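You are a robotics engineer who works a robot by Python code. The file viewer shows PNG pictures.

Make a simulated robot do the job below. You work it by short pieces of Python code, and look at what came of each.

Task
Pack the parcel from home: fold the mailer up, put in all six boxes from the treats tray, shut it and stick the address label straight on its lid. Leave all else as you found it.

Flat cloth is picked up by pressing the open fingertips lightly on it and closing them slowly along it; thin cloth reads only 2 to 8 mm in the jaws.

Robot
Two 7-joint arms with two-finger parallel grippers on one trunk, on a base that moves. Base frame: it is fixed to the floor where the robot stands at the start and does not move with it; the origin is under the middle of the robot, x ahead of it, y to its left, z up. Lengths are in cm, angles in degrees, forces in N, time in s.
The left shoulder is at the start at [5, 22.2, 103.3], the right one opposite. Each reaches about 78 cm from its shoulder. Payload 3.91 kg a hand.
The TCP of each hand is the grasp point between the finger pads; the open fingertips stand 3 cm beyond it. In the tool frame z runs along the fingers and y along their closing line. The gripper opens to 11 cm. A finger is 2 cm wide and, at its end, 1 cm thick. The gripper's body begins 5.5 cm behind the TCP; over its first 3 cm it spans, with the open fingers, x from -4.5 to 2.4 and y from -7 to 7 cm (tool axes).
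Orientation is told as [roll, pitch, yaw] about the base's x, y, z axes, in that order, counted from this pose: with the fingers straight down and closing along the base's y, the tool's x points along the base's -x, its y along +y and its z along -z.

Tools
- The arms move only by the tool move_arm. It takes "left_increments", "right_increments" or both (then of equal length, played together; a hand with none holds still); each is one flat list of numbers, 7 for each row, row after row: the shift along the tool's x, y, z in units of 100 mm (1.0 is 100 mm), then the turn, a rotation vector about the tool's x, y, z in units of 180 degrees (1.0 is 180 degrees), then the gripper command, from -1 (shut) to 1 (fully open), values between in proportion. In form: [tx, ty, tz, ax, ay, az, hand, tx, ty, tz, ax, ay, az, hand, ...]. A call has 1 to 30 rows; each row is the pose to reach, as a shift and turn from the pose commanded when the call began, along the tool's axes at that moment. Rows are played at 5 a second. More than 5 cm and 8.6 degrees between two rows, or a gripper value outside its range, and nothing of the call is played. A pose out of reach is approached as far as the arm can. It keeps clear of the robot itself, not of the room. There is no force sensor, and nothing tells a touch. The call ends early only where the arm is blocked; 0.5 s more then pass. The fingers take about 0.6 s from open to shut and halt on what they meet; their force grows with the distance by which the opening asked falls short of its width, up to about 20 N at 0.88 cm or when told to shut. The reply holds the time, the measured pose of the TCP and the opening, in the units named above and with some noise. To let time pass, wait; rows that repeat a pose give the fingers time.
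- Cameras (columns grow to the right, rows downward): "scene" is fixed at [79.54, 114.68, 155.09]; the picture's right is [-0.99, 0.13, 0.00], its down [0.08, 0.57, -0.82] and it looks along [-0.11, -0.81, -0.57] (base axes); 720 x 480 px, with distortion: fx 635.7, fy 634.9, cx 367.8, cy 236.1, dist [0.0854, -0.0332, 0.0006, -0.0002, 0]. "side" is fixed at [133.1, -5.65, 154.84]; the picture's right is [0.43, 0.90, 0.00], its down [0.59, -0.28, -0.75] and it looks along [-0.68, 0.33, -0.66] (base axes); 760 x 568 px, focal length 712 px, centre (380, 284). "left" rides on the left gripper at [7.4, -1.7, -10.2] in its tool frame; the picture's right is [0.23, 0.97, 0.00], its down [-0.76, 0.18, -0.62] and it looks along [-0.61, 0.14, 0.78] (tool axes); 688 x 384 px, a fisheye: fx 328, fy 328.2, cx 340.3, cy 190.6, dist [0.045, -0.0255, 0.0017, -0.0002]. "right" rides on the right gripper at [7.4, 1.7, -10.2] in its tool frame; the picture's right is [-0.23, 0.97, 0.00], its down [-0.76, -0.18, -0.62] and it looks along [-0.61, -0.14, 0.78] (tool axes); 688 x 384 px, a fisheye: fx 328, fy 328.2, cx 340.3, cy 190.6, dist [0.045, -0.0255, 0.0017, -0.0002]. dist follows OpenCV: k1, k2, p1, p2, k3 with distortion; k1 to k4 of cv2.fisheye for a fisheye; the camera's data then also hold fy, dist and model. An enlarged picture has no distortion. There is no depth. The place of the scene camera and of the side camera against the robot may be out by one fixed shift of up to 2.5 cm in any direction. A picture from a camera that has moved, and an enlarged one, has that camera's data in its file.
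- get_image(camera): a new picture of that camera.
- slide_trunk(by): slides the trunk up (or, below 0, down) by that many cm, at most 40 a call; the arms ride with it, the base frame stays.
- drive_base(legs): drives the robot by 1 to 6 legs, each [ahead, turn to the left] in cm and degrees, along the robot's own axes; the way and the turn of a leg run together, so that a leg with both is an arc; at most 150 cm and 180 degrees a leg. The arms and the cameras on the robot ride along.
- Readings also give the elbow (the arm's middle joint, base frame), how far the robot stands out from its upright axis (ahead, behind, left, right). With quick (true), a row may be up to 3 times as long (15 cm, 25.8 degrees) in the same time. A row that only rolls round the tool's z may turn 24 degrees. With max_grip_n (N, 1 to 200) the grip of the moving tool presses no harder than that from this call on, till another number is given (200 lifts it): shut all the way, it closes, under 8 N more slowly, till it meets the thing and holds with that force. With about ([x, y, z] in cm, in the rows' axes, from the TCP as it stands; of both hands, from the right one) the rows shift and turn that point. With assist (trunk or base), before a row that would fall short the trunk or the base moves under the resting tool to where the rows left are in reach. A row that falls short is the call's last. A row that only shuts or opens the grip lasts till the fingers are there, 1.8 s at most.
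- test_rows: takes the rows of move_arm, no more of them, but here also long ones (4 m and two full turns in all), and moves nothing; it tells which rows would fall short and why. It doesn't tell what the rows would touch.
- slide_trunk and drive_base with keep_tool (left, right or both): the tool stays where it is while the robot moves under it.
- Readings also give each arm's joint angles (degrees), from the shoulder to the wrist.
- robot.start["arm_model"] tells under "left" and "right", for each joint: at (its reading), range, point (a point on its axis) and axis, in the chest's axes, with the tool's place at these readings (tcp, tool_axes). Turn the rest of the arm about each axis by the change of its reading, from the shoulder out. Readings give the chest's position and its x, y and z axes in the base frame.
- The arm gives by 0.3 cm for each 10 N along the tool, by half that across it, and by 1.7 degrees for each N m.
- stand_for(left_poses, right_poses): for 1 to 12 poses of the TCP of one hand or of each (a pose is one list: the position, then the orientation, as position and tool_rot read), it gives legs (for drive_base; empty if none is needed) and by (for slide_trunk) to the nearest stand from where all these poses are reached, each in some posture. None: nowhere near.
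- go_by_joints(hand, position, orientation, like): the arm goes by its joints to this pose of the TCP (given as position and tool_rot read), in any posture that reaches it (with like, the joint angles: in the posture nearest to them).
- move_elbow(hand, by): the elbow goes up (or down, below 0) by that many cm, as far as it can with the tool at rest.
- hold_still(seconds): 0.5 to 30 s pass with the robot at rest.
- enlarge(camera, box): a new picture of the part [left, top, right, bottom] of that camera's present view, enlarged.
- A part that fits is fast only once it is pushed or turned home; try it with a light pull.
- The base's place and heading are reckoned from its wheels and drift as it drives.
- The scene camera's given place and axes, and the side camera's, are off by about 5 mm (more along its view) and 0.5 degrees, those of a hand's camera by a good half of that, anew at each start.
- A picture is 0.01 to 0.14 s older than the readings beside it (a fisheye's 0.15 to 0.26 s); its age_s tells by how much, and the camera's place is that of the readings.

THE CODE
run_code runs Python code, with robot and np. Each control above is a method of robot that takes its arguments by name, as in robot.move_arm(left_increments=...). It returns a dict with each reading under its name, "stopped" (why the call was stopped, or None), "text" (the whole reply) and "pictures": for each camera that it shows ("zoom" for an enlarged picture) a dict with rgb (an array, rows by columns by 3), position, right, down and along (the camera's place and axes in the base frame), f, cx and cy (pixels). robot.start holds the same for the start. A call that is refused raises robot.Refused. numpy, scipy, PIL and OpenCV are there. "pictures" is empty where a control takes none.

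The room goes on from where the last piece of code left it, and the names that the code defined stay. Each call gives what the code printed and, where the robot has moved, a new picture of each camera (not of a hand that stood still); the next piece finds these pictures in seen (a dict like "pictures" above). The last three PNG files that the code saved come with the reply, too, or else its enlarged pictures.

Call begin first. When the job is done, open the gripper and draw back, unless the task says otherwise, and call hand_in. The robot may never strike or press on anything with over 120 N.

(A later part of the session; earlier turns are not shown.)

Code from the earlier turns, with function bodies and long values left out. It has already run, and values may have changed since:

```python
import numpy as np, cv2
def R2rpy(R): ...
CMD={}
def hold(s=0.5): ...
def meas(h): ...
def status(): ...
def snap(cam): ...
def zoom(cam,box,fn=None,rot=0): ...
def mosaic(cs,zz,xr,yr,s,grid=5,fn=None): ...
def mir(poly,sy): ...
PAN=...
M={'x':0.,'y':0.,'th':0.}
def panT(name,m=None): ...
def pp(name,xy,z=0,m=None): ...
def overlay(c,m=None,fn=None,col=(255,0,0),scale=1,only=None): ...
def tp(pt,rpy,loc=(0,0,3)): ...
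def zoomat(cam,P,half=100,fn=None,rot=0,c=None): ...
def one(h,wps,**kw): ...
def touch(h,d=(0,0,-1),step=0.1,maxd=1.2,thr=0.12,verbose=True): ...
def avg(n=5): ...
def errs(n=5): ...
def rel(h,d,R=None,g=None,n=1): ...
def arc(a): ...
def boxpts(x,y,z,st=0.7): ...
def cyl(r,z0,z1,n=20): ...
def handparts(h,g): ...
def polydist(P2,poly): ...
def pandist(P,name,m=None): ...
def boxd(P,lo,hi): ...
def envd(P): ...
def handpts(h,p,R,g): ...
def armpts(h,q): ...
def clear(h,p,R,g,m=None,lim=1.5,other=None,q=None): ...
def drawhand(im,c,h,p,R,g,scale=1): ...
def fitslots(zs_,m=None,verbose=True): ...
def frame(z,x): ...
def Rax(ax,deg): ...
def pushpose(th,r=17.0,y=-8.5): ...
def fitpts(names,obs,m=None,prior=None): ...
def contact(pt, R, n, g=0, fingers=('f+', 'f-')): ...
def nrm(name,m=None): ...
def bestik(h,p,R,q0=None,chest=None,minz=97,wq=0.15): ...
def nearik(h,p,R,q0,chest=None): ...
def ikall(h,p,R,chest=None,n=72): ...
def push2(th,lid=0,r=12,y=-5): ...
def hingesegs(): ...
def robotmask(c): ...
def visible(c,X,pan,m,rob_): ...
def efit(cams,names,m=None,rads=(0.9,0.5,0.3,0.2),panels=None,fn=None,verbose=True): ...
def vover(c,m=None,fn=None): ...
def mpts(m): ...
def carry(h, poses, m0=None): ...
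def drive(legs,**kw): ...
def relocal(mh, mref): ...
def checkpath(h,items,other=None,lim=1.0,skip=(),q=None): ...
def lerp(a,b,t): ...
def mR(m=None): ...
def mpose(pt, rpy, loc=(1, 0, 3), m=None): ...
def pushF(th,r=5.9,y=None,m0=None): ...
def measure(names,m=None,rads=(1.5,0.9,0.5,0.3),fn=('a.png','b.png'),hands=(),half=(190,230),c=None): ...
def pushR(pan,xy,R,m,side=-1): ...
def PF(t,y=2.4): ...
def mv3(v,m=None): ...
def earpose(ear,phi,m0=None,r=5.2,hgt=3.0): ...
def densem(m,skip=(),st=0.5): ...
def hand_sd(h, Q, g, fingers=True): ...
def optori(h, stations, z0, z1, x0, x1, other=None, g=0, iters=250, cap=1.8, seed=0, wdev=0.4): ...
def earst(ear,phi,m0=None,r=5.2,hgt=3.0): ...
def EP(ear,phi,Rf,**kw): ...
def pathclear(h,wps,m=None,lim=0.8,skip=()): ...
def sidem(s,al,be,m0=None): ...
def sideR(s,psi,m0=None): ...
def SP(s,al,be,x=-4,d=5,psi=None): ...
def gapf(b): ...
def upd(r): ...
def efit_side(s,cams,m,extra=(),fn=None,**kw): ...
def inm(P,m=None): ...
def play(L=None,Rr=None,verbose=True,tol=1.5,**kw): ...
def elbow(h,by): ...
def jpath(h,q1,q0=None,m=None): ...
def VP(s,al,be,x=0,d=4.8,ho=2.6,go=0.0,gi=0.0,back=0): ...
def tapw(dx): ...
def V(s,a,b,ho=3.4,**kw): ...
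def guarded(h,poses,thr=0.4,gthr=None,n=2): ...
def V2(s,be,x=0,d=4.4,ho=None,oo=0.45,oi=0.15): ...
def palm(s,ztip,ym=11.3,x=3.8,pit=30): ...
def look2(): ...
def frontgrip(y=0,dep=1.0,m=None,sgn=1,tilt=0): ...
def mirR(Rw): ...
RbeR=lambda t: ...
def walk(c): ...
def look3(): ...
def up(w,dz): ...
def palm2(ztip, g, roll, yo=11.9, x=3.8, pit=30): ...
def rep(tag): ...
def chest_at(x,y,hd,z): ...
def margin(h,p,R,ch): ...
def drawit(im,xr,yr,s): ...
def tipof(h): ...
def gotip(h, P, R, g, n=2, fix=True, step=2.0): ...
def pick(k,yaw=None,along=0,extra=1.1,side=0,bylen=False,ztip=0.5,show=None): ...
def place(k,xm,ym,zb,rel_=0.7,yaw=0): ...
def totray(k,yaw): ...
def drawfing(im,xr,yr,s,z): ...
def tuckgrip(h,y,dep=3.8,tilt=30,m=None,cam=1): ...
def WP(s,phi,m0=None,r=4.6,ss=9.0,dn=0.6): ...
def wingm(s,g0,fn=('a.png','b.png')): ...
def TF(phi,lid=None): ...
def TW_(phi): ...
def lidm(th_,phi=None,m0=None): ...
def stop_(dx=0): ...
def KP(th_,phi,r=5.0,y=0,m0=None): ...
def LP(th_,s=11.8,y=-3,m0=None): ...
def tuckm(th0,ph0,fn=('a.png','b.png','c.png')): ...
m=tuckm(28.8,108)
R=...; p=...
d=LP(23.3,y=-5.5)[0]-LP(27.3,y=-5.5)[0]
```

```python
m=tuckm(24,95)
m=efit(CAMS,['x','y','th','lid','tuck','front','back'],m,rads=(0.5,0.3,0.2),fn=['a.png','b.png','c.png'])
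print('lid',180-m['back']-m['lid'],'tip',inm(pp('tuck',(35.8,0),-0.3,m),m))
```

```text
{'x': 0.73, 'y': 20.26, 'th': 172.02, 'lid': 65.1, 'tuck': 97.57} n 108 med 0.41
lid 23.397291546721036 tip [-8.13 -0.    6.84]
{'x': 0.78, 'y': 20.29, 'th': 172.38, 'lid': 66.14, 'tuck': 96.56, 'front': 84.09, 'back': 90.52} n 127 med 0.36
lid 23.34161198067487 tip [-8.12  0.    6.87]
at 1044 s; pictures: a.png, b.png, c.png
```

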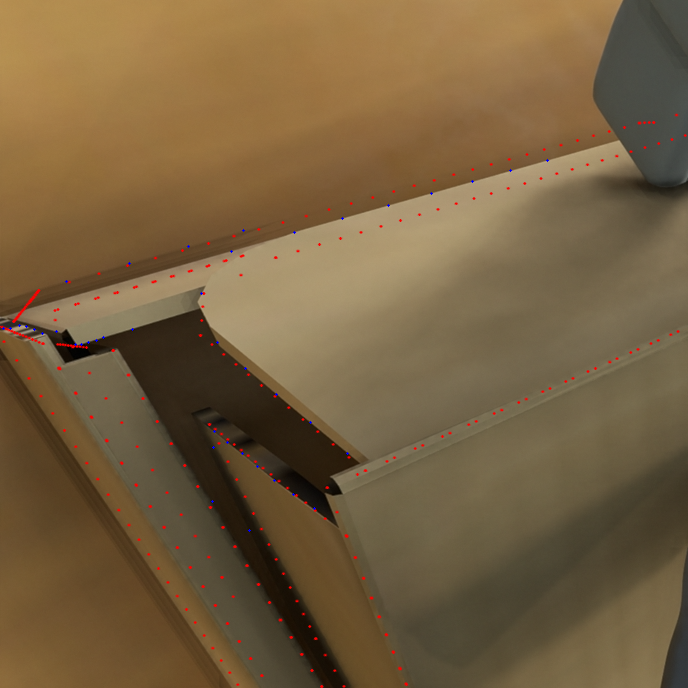

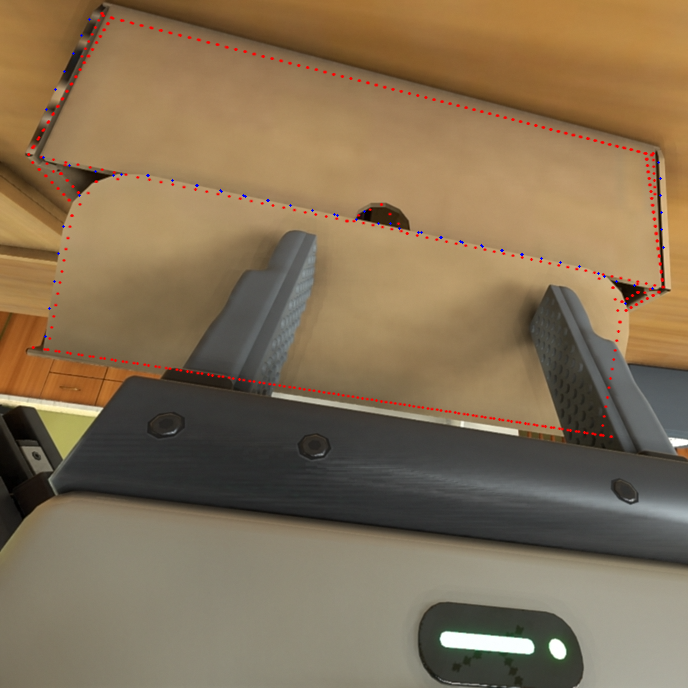

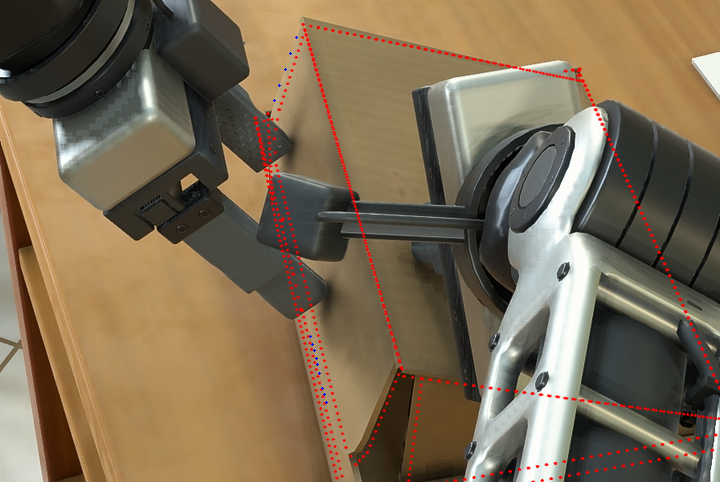

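```python
M.update(x=0.7,y=20.25,th=172.3)
p0=CMD['right'][0].copy()
one('left',[(CMD['left'][0]+mv3([-0.5,0,0.2]),None,None,2)])
one('right',[(p0+mv3([0.6,0,1.2]),None,None,3),(p0+mv3([2.0,-0.5,4.0]),None,None,4)],step=0.8)
one('left',[(CMD['left'][0]+mv3([-2.5,0,1.5]),None,None,4)])
hold(1)
m=measure(['x','y','th','lid','tuck'],lidm(31,93),rads=(1.2,0.7,0.5,0.3),hands=[('left',pp('base',(-7,0),9),190),('right',pp('base',(-5,-8),8),110)],fn=('a.png','b.png','c.png'),c=(6,19,90),half=(110,120))
print('lid',180-m['back']-m['lid'],'tip',inm(pp('tuck',(35.8,0),-0.3,m),m))
print(PAN['wingR'],PAN['tuck'],PAN['lid'],PAN['back'],PAN['front'])
```

```text
{'x': 0.58, 'y': 20.38, 'th': 171.43, 'lid': 56.26, 'tuck': 84.0} n 134 med 0.85
lid 32.23709049265373 tip [-9.26 -0.   10.08]
('lid', ((0, -10.7), (-1, 0)), [(14.9, -10.7), (15.0, -11.7), (15.5, -12.7), (16.4, -13.8), (21, -16.8), (26.5, -16.8), (28.6, -10.7)]) ('lid', ((29.35, 0), (0, -1)), [(29.35, -10.25), (34, -10.25), (35.3, -9.7), (35.8, -8.4), (35.8, 8.4), (35.3, 9.7), (34, 10.25), (29.35, 10.25)]) ('back', ((14.7, 0), (0, -1)), [(14.7, -10.7), (29.35, -10.7), (29.35, 10.7), (14.7, 10.7)]) ('base', ((7.55, 0), (0, -1)), [(7.55, -11.5), (14.7, -11.5), (14.7, 11.5), (7.55, 11.5)]) ('base', ((-7.55, 0), (0, 1)), [(-7.55, -11.5), (-14.7, -11.5), (-14.7, -1.1), (-13.65, 0), (-14.7, 1.1), (-14.7, 11.5), (-7.55, 11.5)])
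at 1048 s; pictures: scene, right, left, side, a.png, b.png, c.png
```

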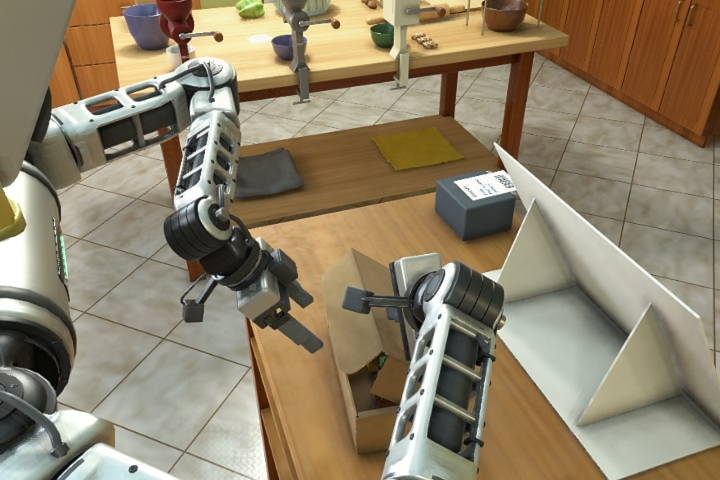

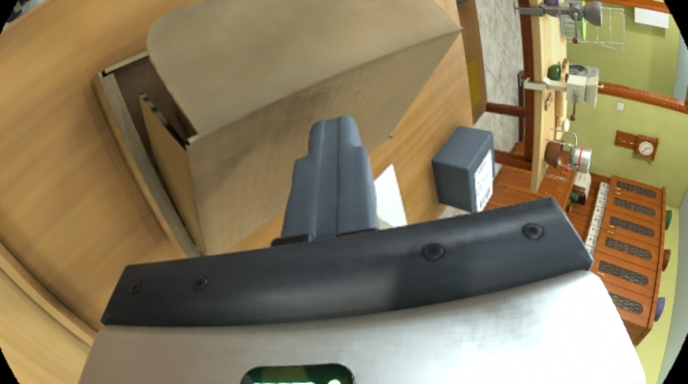

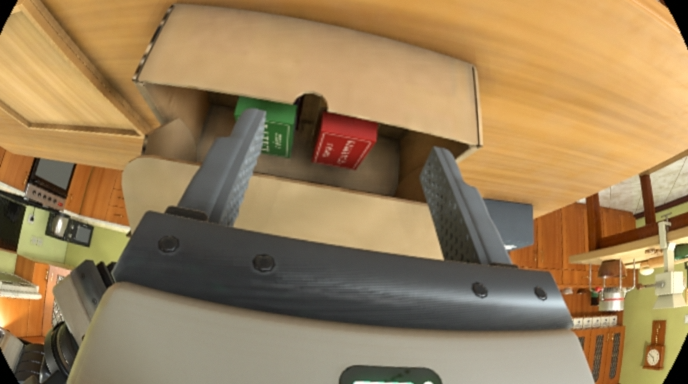

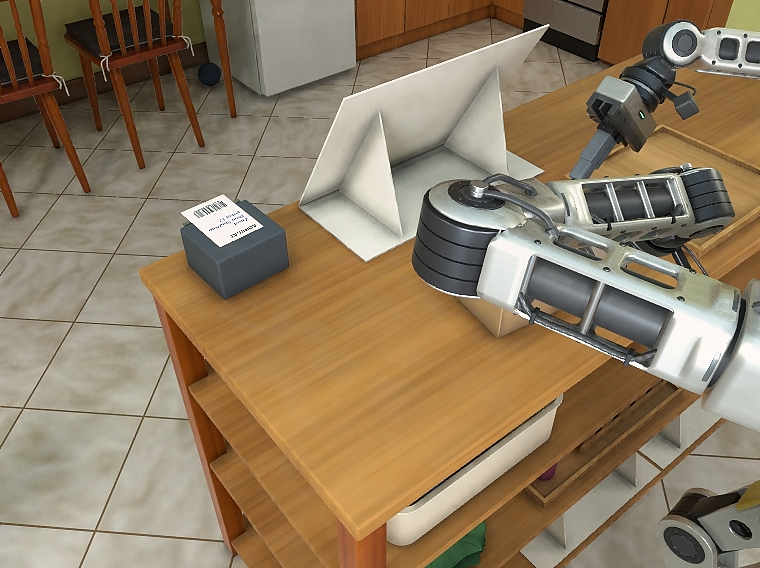

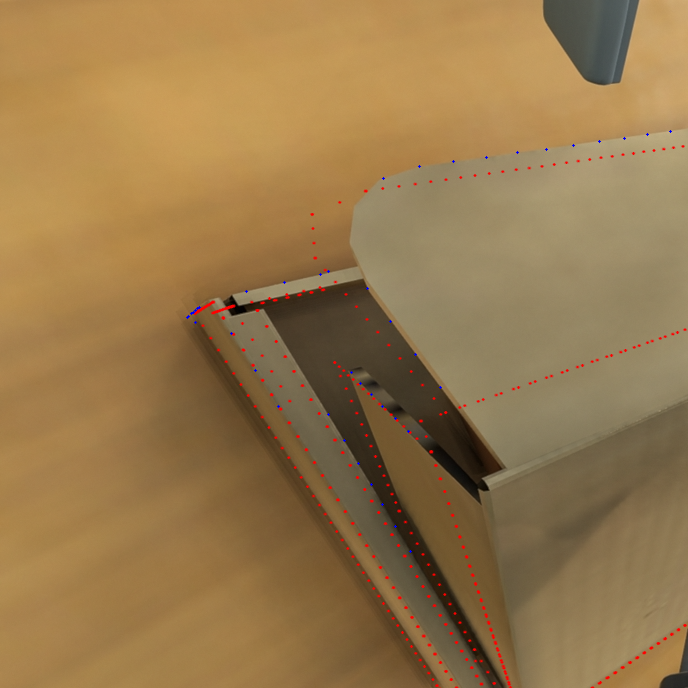

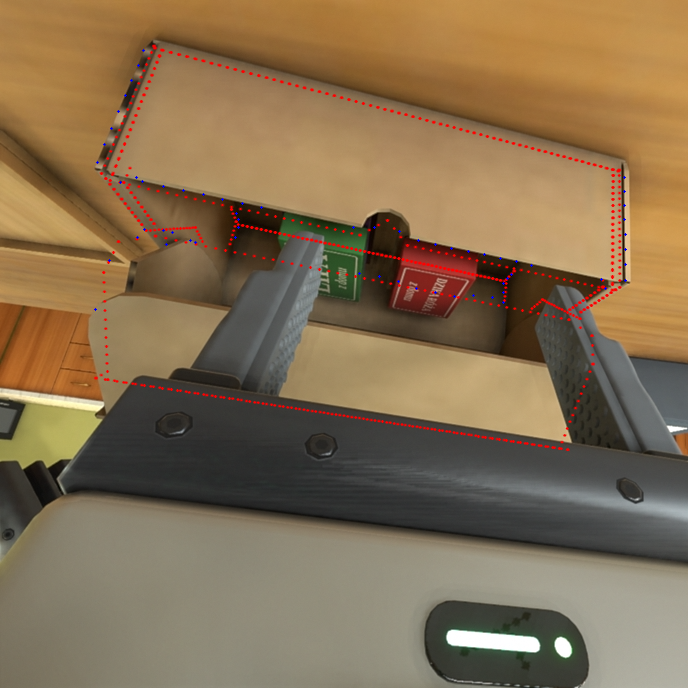

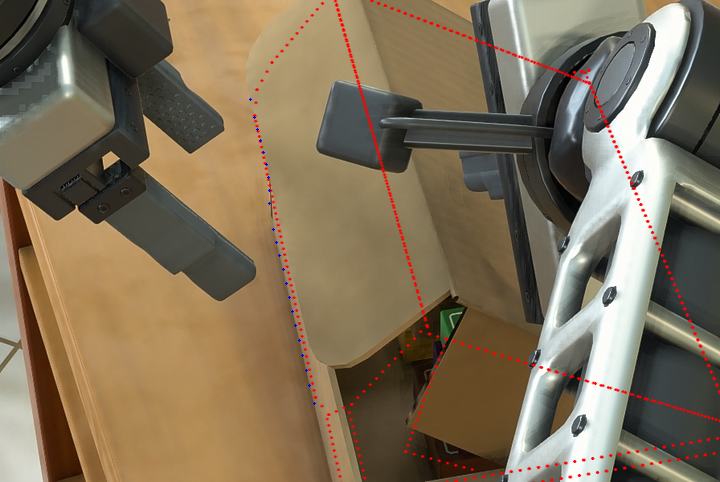

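```python
for th0,ph0 in [(40,85),(44,90)]:
    m=efit(CAMS,['x','y','th','lid','tuck'],lidm(th0,ph0),rads=(1.0,0.7,0.5,0.3),fn=['a.png','b.png','c.png'])
    print('lid',180-m['back']-m['lid'],'tip',inm(pp('tuck',(35.8,0),-0.3,m),m))
print(inm(tipof('right')), inm(LP(42,y=-5.5)[0]),inm(meas('right')[0]))
```

```text
{'x': 0.8, 'y': 20.17, 'th': 172.69, 'lid': 49.17, 'tuck': 81.7} n 152 med 0.72
lid 39.333309352635276 tip [-8.94  0.   12.31]
{'x': 0.8, 'y': 20.16, 'th': 172.66, 'lid': 49.16, 'tuck': 81.71} n 152 med 0.68
lid 39.338096826061715 tip [-8.93 -0.   12.31]
[-1.46 -4.47 17.03] [ 0.1  -7.14 17.89] [-1.13 -6.65 19.07]
at 1048 s; pictures: a.png, b.png, c.png
```

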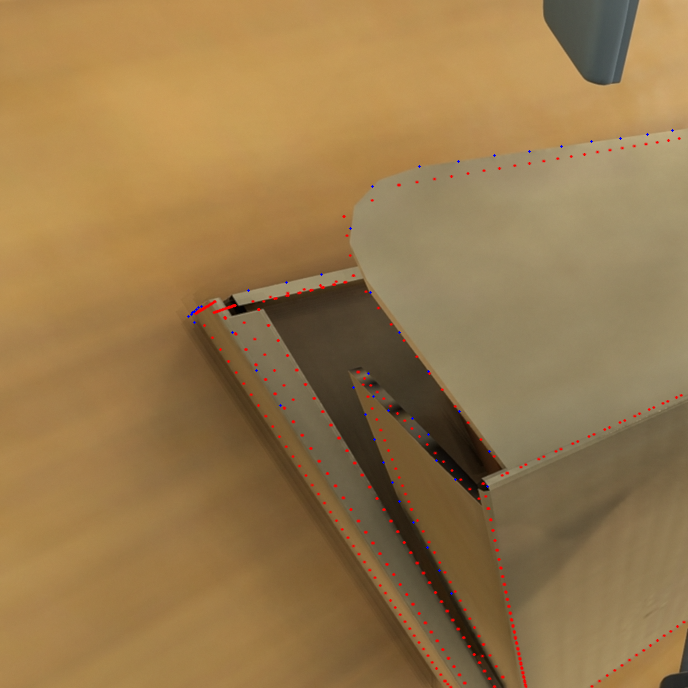

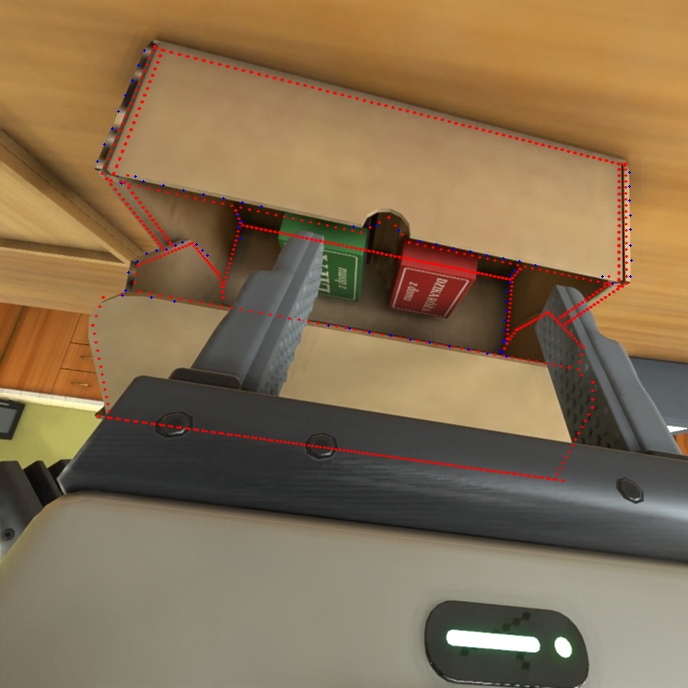

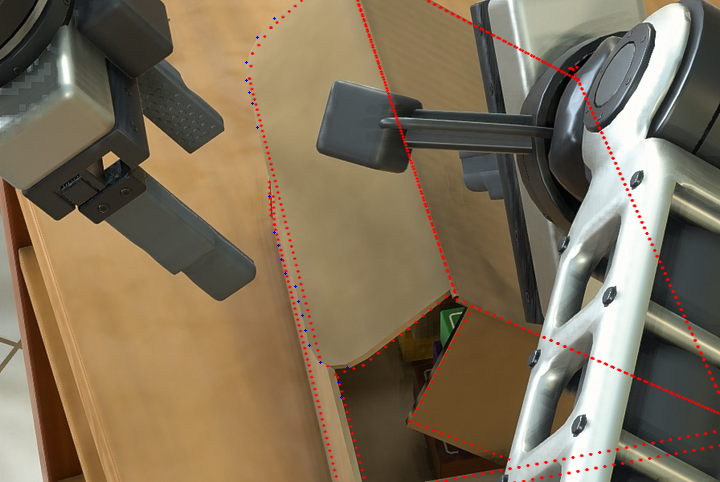

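```python
M.update(x=0.8,y=20.17,th=172.65,lid=49.16,tuck=81.7)
```

```text
at 1048 s; pictures: none, as the robot has not moved
```

```python
def Rfork(gam=45,z=(-0.1,0.66,-0.75)):
    R=frame(z,(-1,0,0)); c,s=np.cos(np.radians(gam)),np.sin(np.radians(gam))
    return np.array([c*R[:,0]-s*R[:,1],s*R[:,0]+c*R[:,1],R[:,2]]).T
def FK(th_,gap=0.15,yb=-8.8,g=10.6,gam=45,m0=None):
    m=lidm(th_,m0=m0); Rm=Rfork(gam); w=g/2
    Cb=np.array([(x,-y,3) for x in(-1,1) for y in(w,w+1)])@Rm.T; Cf=np.array([(x,y,3) for x in(-1,1) for y in(w,w+1)])@Rm.T
    b=Cb[Cb[:,0].argmin()]
    X=7.8+gap-b[0]; Y=yb-b[1]
    n=-nrm('lid',m)@mR(m); q=inm(pp('lid',(20,0),-0.3,m),m)
    Z=max((q@n-(X+c[0])*n[0]-(Y+c[1])*n[1])/n[2]-c[2] for c in Cf)
    f=Cf[(Cf@n).argmin()]
    FK.info=(np.array([X,Y,Z])+b,np.array([X,Y,Z])+f)
    return pp('base',(X,Y),Z,m),mR(m)@Rm
print(Rfork().round(2), nrm('lid',lidm(30))@mR())
items=[]
for th_ in(41,35,28,20,10,0):
    p,R=FK(th_); print(th_,FK.info); items.append((th_,p,R,10.6,lidm(th_,100)))
checkpath('right',items,other=KP(28,108,4.6,y=-2)+(8,),lim=2.5)
```

```text
[[-0.7  -0.7  -0.1 ]
 [-0.58  0.48  0.66]
 [-0.41  0.52 -0.75]] [-0.5   0.   -0.87]
41 (array([ 7.95, -8.8 ,  8.1 ]), array([-0.21, -3.18, 14.13]))
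35 (array([ 7.95, -8.8 ,  6.81]), array([ 0.49, -3.67, 12.32]))
28 (array([ 7.95, -8.8 ,  5.63]), array([ 0.49, -3.67, 11.14]))
20 (array([ 7.95, -8.8 ,  4.46]), array([ 0.49, -3.67,  9.97]))
10 (array([ 7.95, -8.8 ,  3.15]), array([ 0.49, -3.67,  8.66]))
0 (array([ 7.95, -8.8 ,  1.94]), array([ 0.49, -3.67,  7.45]))
41 [-3.4 28.4 97.8] [ 73.  42. -72.  84. 109. -68.  -1.] mg 47 elb [ 18.  59. 110.] ['f+-lid 0.0', 'f--back 0.9', 'f--lid 0.8', 'f--wingR 2.0', 'f--spR 2.1', 'f--inR 2.1']
35 [-3.4 28.4 96.5] [ 72.  42. -72.  84. 109. -67.  -2.] mg 48 elb [ 19.  59. 109.] ['f+-lid 0.0', 'f--back 0.3', 'f--lid 0.5', 'f--beR 2.0', 'f--wingR 1.4', 'f--outR 1.9', 'f--spR 1.6', 'f--inR 1.5']
28 [-3.4 28.4 95.3] [ 70.  42. -72.  83. 108. -66.  -3.] mg 49 elb [ 19.  59. 109.] ['f+-lid 0.0', 'f--back 0.2', 'f--lid 0.7', 'f--beR 1.5', 'f--wingR 1.1', 'f--outR 1.4', 'f--spR 1.1', 'f--inR 1.1']
20 [-3.4 28.4 94.2] [ 69.  41. -72.  83. 107. -65.  -4.] mg 50 elb [ 19.  59. 108.] ['f+-lid 0.0', 'f--back 0.2', 'f--lid 1.0', 'f--beR 1.1', 'f--wingR 1.2', 'f--outR 0.9', 'f--spR 1.0', 'f--inR 1.0']
10 [-3.4 28.4 92.9] [ 68.  41. -72.  82. 107. -64.  -5.] mg 51 elb [ 19.  59. 108.] ['f+-lid 0.0', 'f--back 0.2', 'f--lid 1.6', 'f--beR 1.0', 'f--wingR 1.5', 'f--outR 0.7', 'f--spR 1.2', 'f--inR 1.0']
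0 [-3.4 28.4 91.6] [ 66.  41. -72.  81. 107. -63.  -6.] mg 52 elb [ 19.  59. 107.] ['f+-lid 0.0', 'f--base 1.8', 'f--back 0.2', 'f--lid 2.2', 'f--beR 0.9', 'f--wingR 1.8', 'f--outR 0.7', 'f--spR 1.6', 'f--inR 1.1', 'f--table 1.7']
at 1048 s; pictures: none, as the robot has not moved
```

```python
pl,Rl=KP(29,78,4.6,y=-1.5); pl=pl+mv3([-1.5,0,0])
print('left from',inm(CMD['left'][0]),'to',inm(pl))
pathclear('left',[(pl,Rl,8)])
one('left',[(pl,Rl,8)])
p,R=FK(41)
wp=[(CMD['right'][0]+mv3([2,-0.5,2.5]),None,0),(p+mv3([1,0,4]),R,10.6),(p+mv3([0.4,0,1.2]),R,10.6,3)]
if pathclear('right',wp)>0.5:
    one('right',wp); hold(0.5)
status()
m=measure(['x','y','th','lid','tuck'],M,rads=(0.7,0.5,0.3),hands=[('left',pp('base',(-7,0),9),190),('right',pp('base',(5,-8),8),190)],fn=('a.png','b.png','c.png'),c=(0,22,90),half=(130,120))
print('lid',180-m['back']-m['lid'])
```

```text
left from [-12.98   1.99  13.31] to [-12.57  -1.5   13.04]
left path clearance min 1.4 at 3/4 
right path clearance min 1.5 at 17/18 
left p [13.32 20.   97.25] rpy [  0.3 -35.1 172.5] open 8.02 err [-0.14 -0.05 -0.09] J [94.1, 13.2, -100.9, 127.0, 53.2, -88.5, 105.6] elb [ 17.  -9. 118.]
right p [-3.67 28.53 98.82] rpy [  35.5  -23.9 -148.1] open 10.62 err [ 0.13  0.08 -0.19] J [73.5, 41.5, -70.7, 82.8, 109.5, -69.5, -1.1] elb [ 18.  59. 110.]
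base [  48.91   21.03 -175.63] chest z 116.27 t 1052.7
{'x': 0.9, 'y': 20.23, 'th': 172.27, 'lid': 49.12, 'tuck': 81.16} n 139 med 0.85
lid 39.37891938211119
at 1053 s; pictures: scene, right, left, side, a.png, b.png, c.png
```

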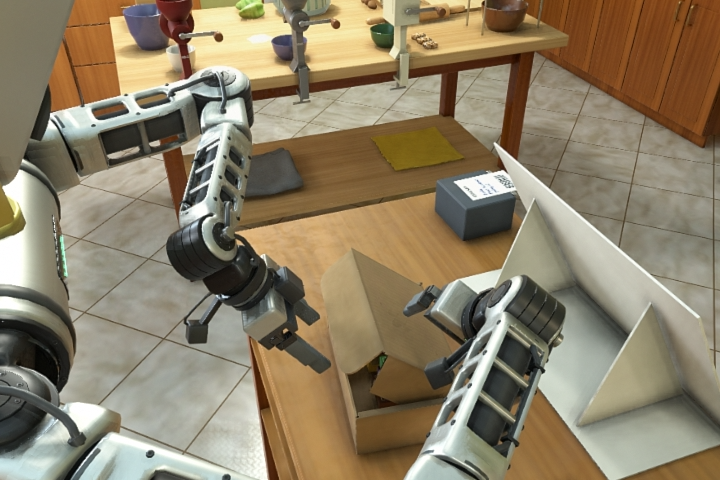

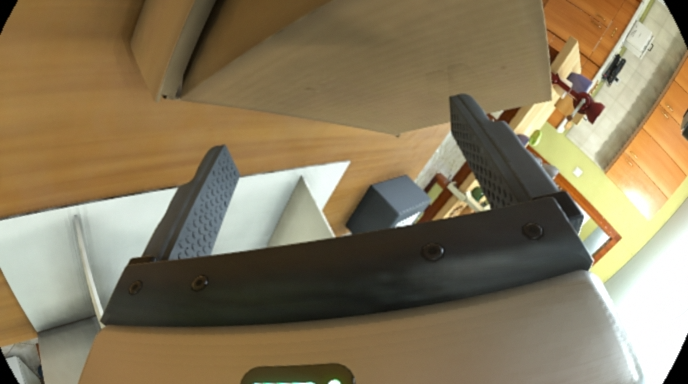

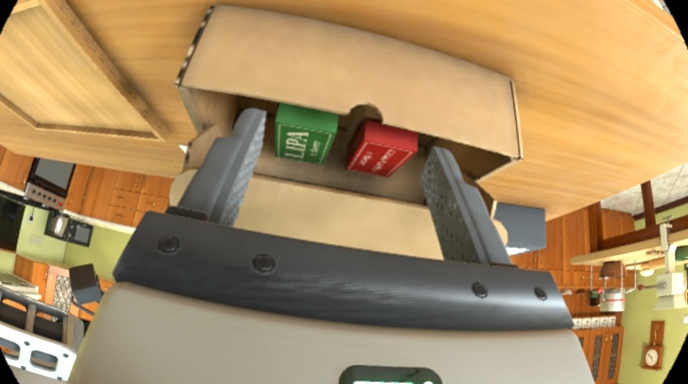

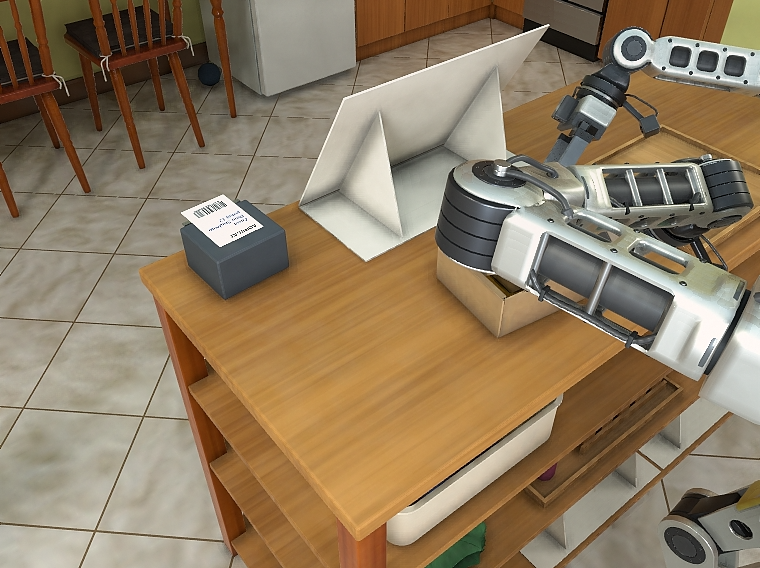

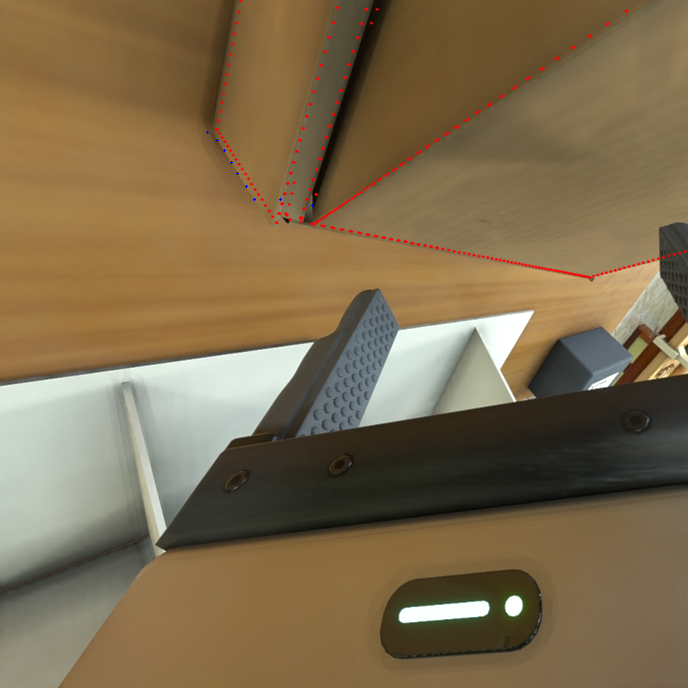

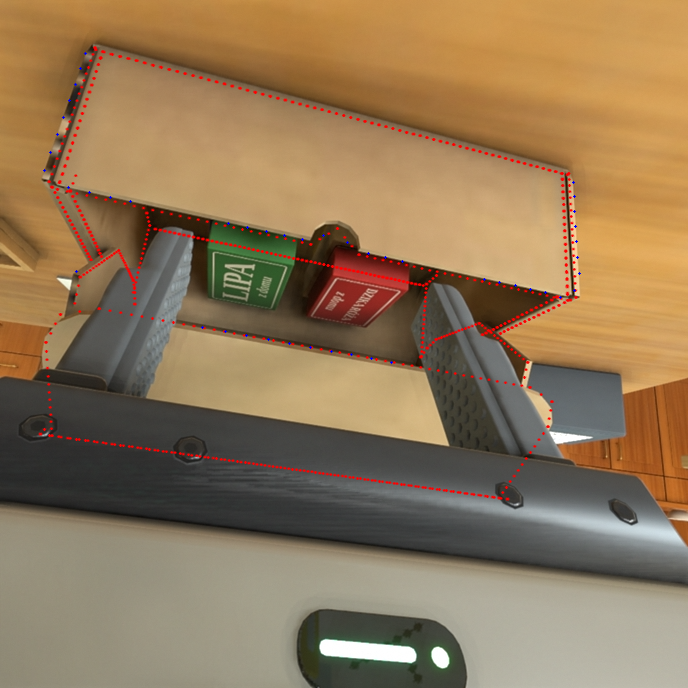

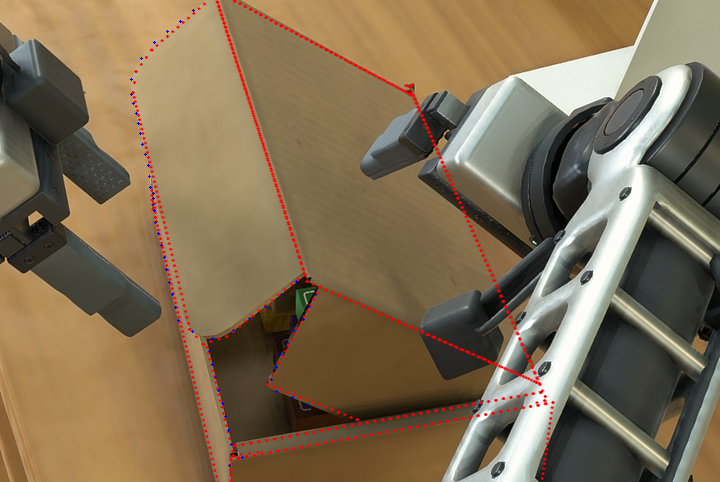

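```python
M.update(x=0.85,y=20.2,th=172.4)
off=np.array([0.12,0.07,-0.18])
one('right',[(FK(38,gap=0.4)[0]-off,None,None),(FK(33,gap=0.35)[0]-off,None,None),(FK(29,gap=0.2)[0]-off,None,None,3)],step=0.5)
hold(0.5); status()
m=measure(['x','y','th','lid','tuck'],lidm(29,82),rads=(0.7,0.5,0.3),hands=[('left',pp('base',(-7,0),9),190),('right',pp('base',(5,-8),8),190)],fn=('a.png','b.png','c.png'),c=(2,22,88),half=(110,120))
print('lid',180-m['back']-m['lid'])
```

```text
left p [13.32 20.   97.25] rpy [  0.3 -35.1 172.5] open 8.02 err [-0.14 -0.05 -0.09] J [94.1, 13.2, -100.9, 127.0, 53.2, -88.5, 105.6] elb [ 17.  -9. 118.]
right p [-3.3  28.37 95.45] rpy [  35.2  -24.3 -148.1] open 10.62 err [ 0.18 -0.02 -0.2 ] J [69.6, 41.5, -71.2, 83.2, 107.6, -66.3, -3.0] elb [ 19.  59. 109.]
base [  48.91   21.03 -175.63] chest z 116.27 t 1055.6
{'x': 0.98, 'y': 20.2, 'th': 172.34, 'lid': 57.54, 'tuck': 82.51} n 147 med 0.84
lid 30.95951573516593
at 1056 s; pictures: scene, right, side, a.png, b.png, c.png
```

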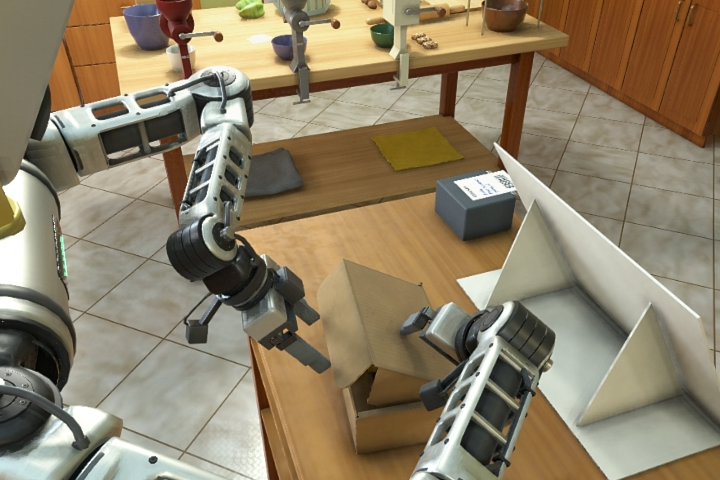

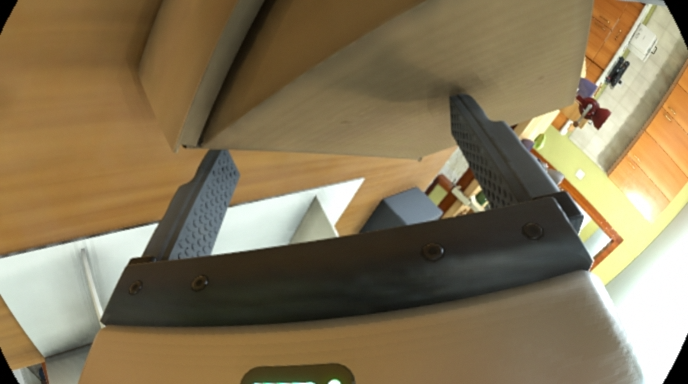

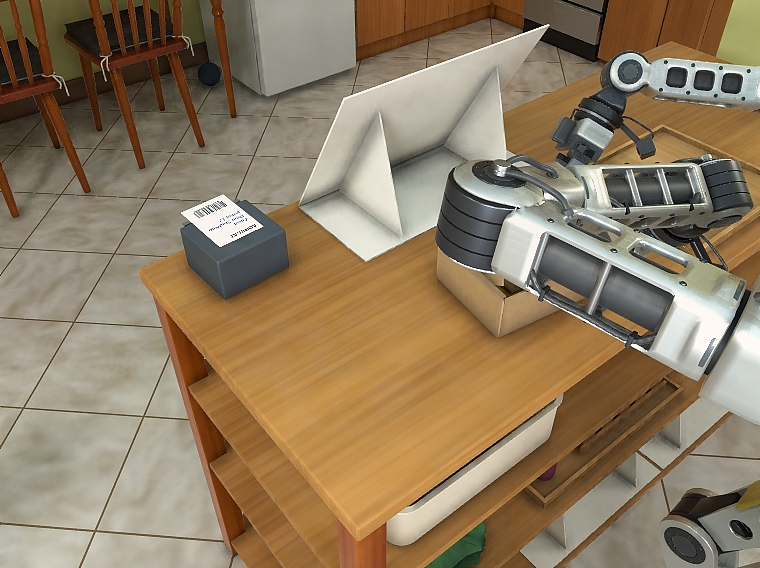

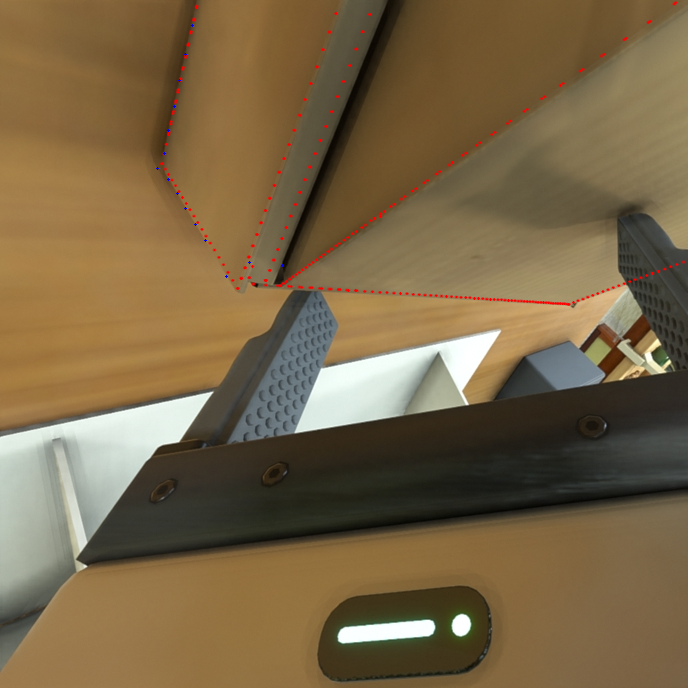

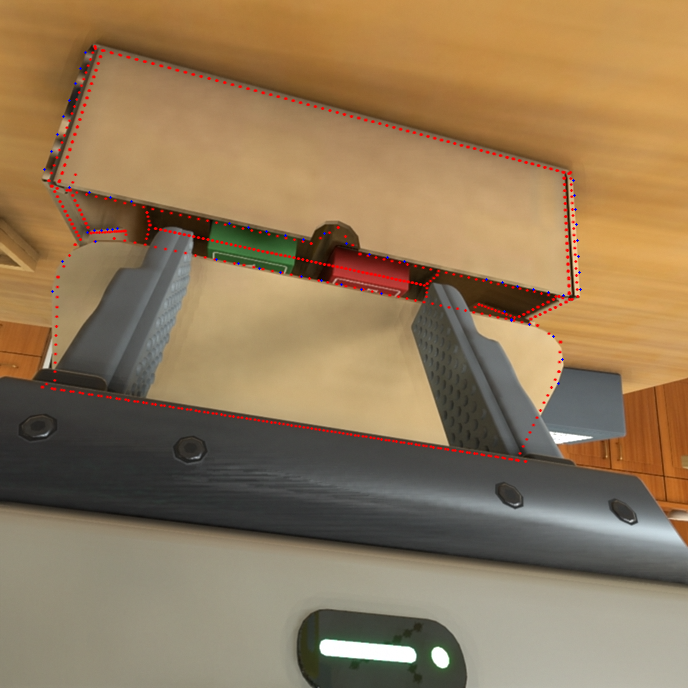

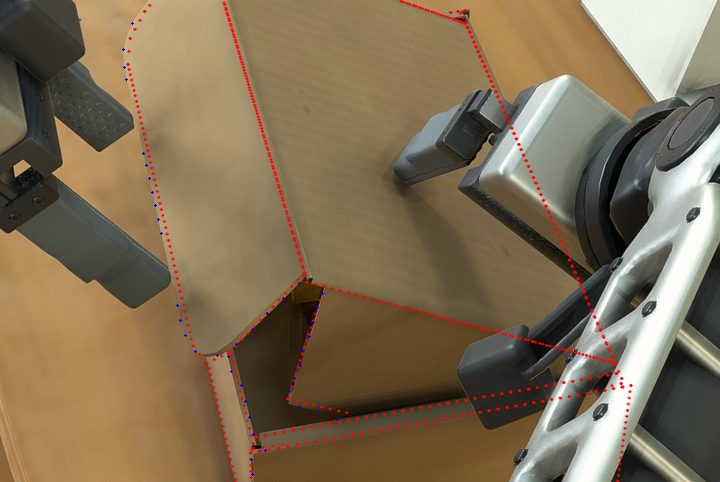

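```python
M.update(x=0.95,y=20.2,th=172.35)
offl=np.array([-0.1,0,-0.12])
wp=[(KP(30.5,ph,4.7,y=-2.5)[0]-offl,KP(30.5,ph,4.7,y=-2.5)[1],8) for ph in(80,90,100,107,113)]
wp[-1]=wp[-1]+(3,)
print([inm(w[0]).round(1) for w in wp])
one('left',wp,step=0.6)
status()
m=measure(['x','y','th','lid','tuck'],lidm(30,110),rads=(0.7,0.5,0.3),hands=[('left',pp('base',(-7,0),9),190),('right',pp('base',(5,-8),8),190)],fn=('a.png','b.png','c.png'),c=(4,24,88),half=(80,120))
print('lid',180-m['back']-m['lid'],'tip',inm(pp('tuck',(35.8,0),-0.3,m),m))
```

```text
[array([-11. ,  -2.5,  13.4]), array([-10.5,  -2.5,  12.7]), array([-9.8, -2.5, 12.3]), array([-9.3, -2.5, 12.1]), array([-8.8, -2.5, 12. ])]
left p [10.21 21.48 96.09] rpy [  0.3 -34.9 172.5] open 8.01 err [ 0.2  -0.04 -0.18] J [92.5, 11.4, -101.3, 118.7, 52.1, -84.7, 100.6] elb [ 16.  -8. 117.]
right p [-3.23 28.34 95.48] rpy [  35.2  -24.3 -148.1] open 10.63 err [ 0.26 -0.04 -0.17] J [69.6, 41.5, -71.2, 83.1, 107.6, -66.3, -3.0] elb [ 19.  59. 109.]
base [  48.91   21.03 -175.63] chest z 116.27 t 1057.9
{'x': 0.55, 'y': 20.27, 'th': 172.91, 'lid': 59.45, 'tuck': 106.65} n 146 med 1.38
lid 29.049675615946 tip [-7.12  0.    8.03]
at 1058 s; pictures: scene, left, side, a.png, b.png, c.png
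```

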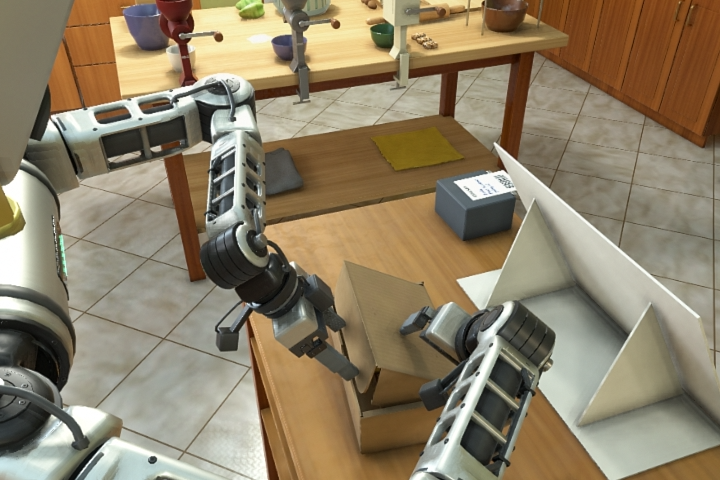

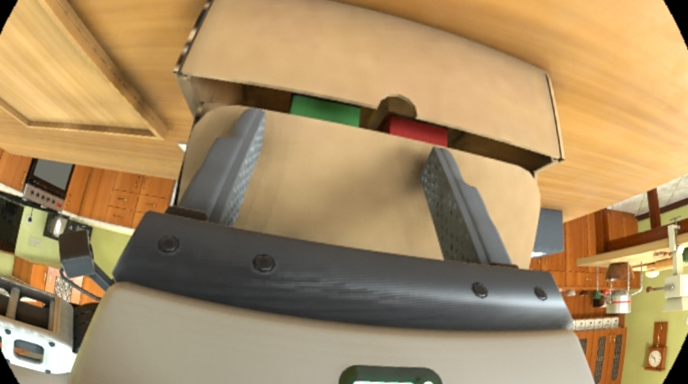

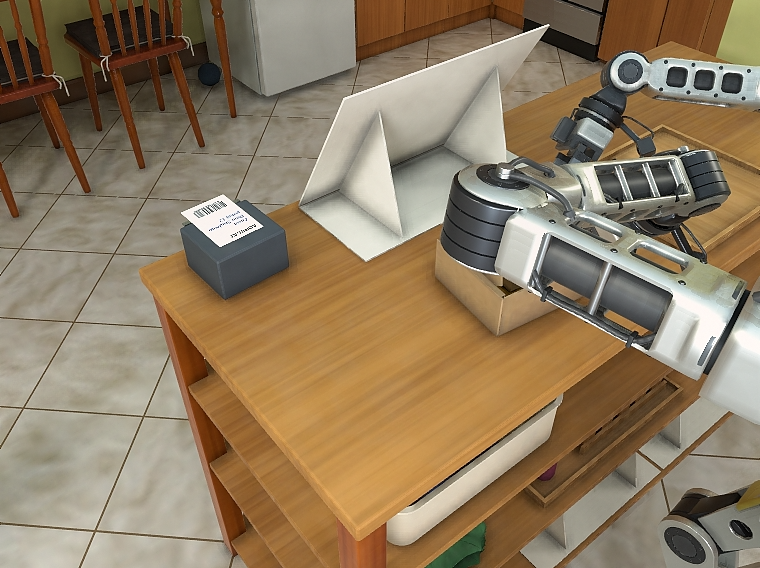

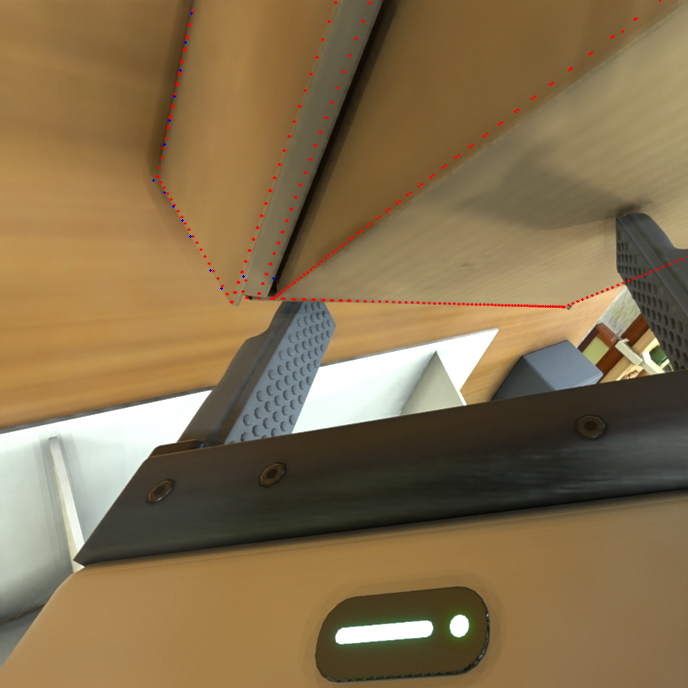

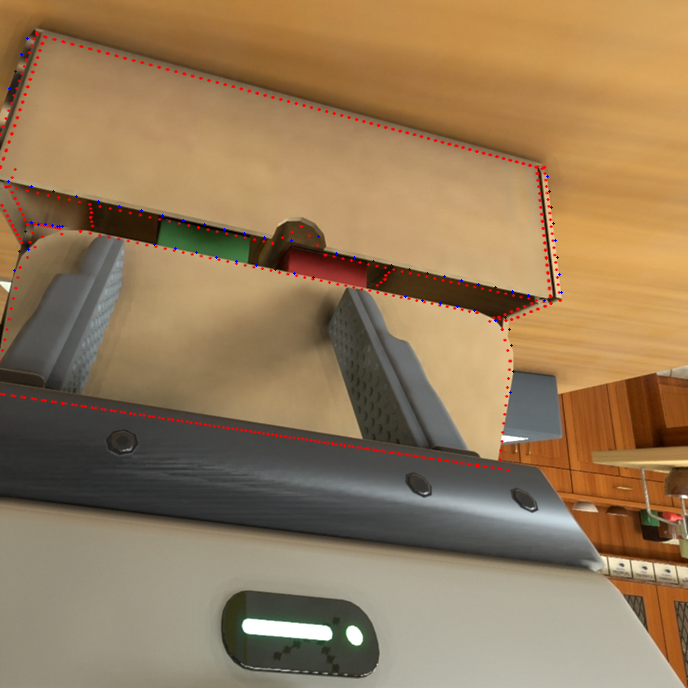

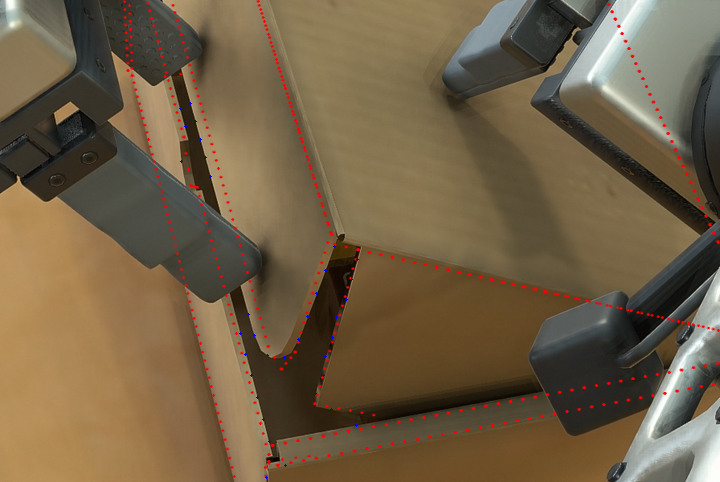

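```python
M.update(x=0.55,y=20.27,th=172.8)
one('left',[(CMD['left'][0]+mv3([0.4,0,0]),None,None,2)])
zoomat('scene',pp('base',(-6,-6),8),50,'a.png')
dz=FK(23)[0][2]-FK(29)[0][2]; print(dz)
one('right',[(CMD['right'][0]+[0,0,dz],None,None,4)],step=0.3)
status()
zoomat('scene',pp('base',(-6,-6),8),50,'b.png'); zoomat('left',pp('base',(-7,0),9),190,'c.png')
```

```text
-0.9091759606752134
left p [ 9.68 21.55 96.07] rpy [  0.3 -34.9 172.6] open 8.02 err [ 0.06 -0.02 -0.2 ] J [92.6, 11.4, -101.1, 117.7, 52.4, -84.2, 99.7] elb [ 16.  -8. 117.]
right p [-3.32 28.29 94.88] rpy [  35.2  -24.6 -148. ] open 10.63 err [ 0.17 -0.1   0.14] J [70.1, 41.7, -73.0, 82.8, 108.7, -64.9, -4.2] elb [ 19.  59. 109.]
base [  48.92   21.03 -175.63] chest z 116.07 t 1059.7
at 1060 s; pictures: scene, right, left, side, a.png, b.png, c.png
```

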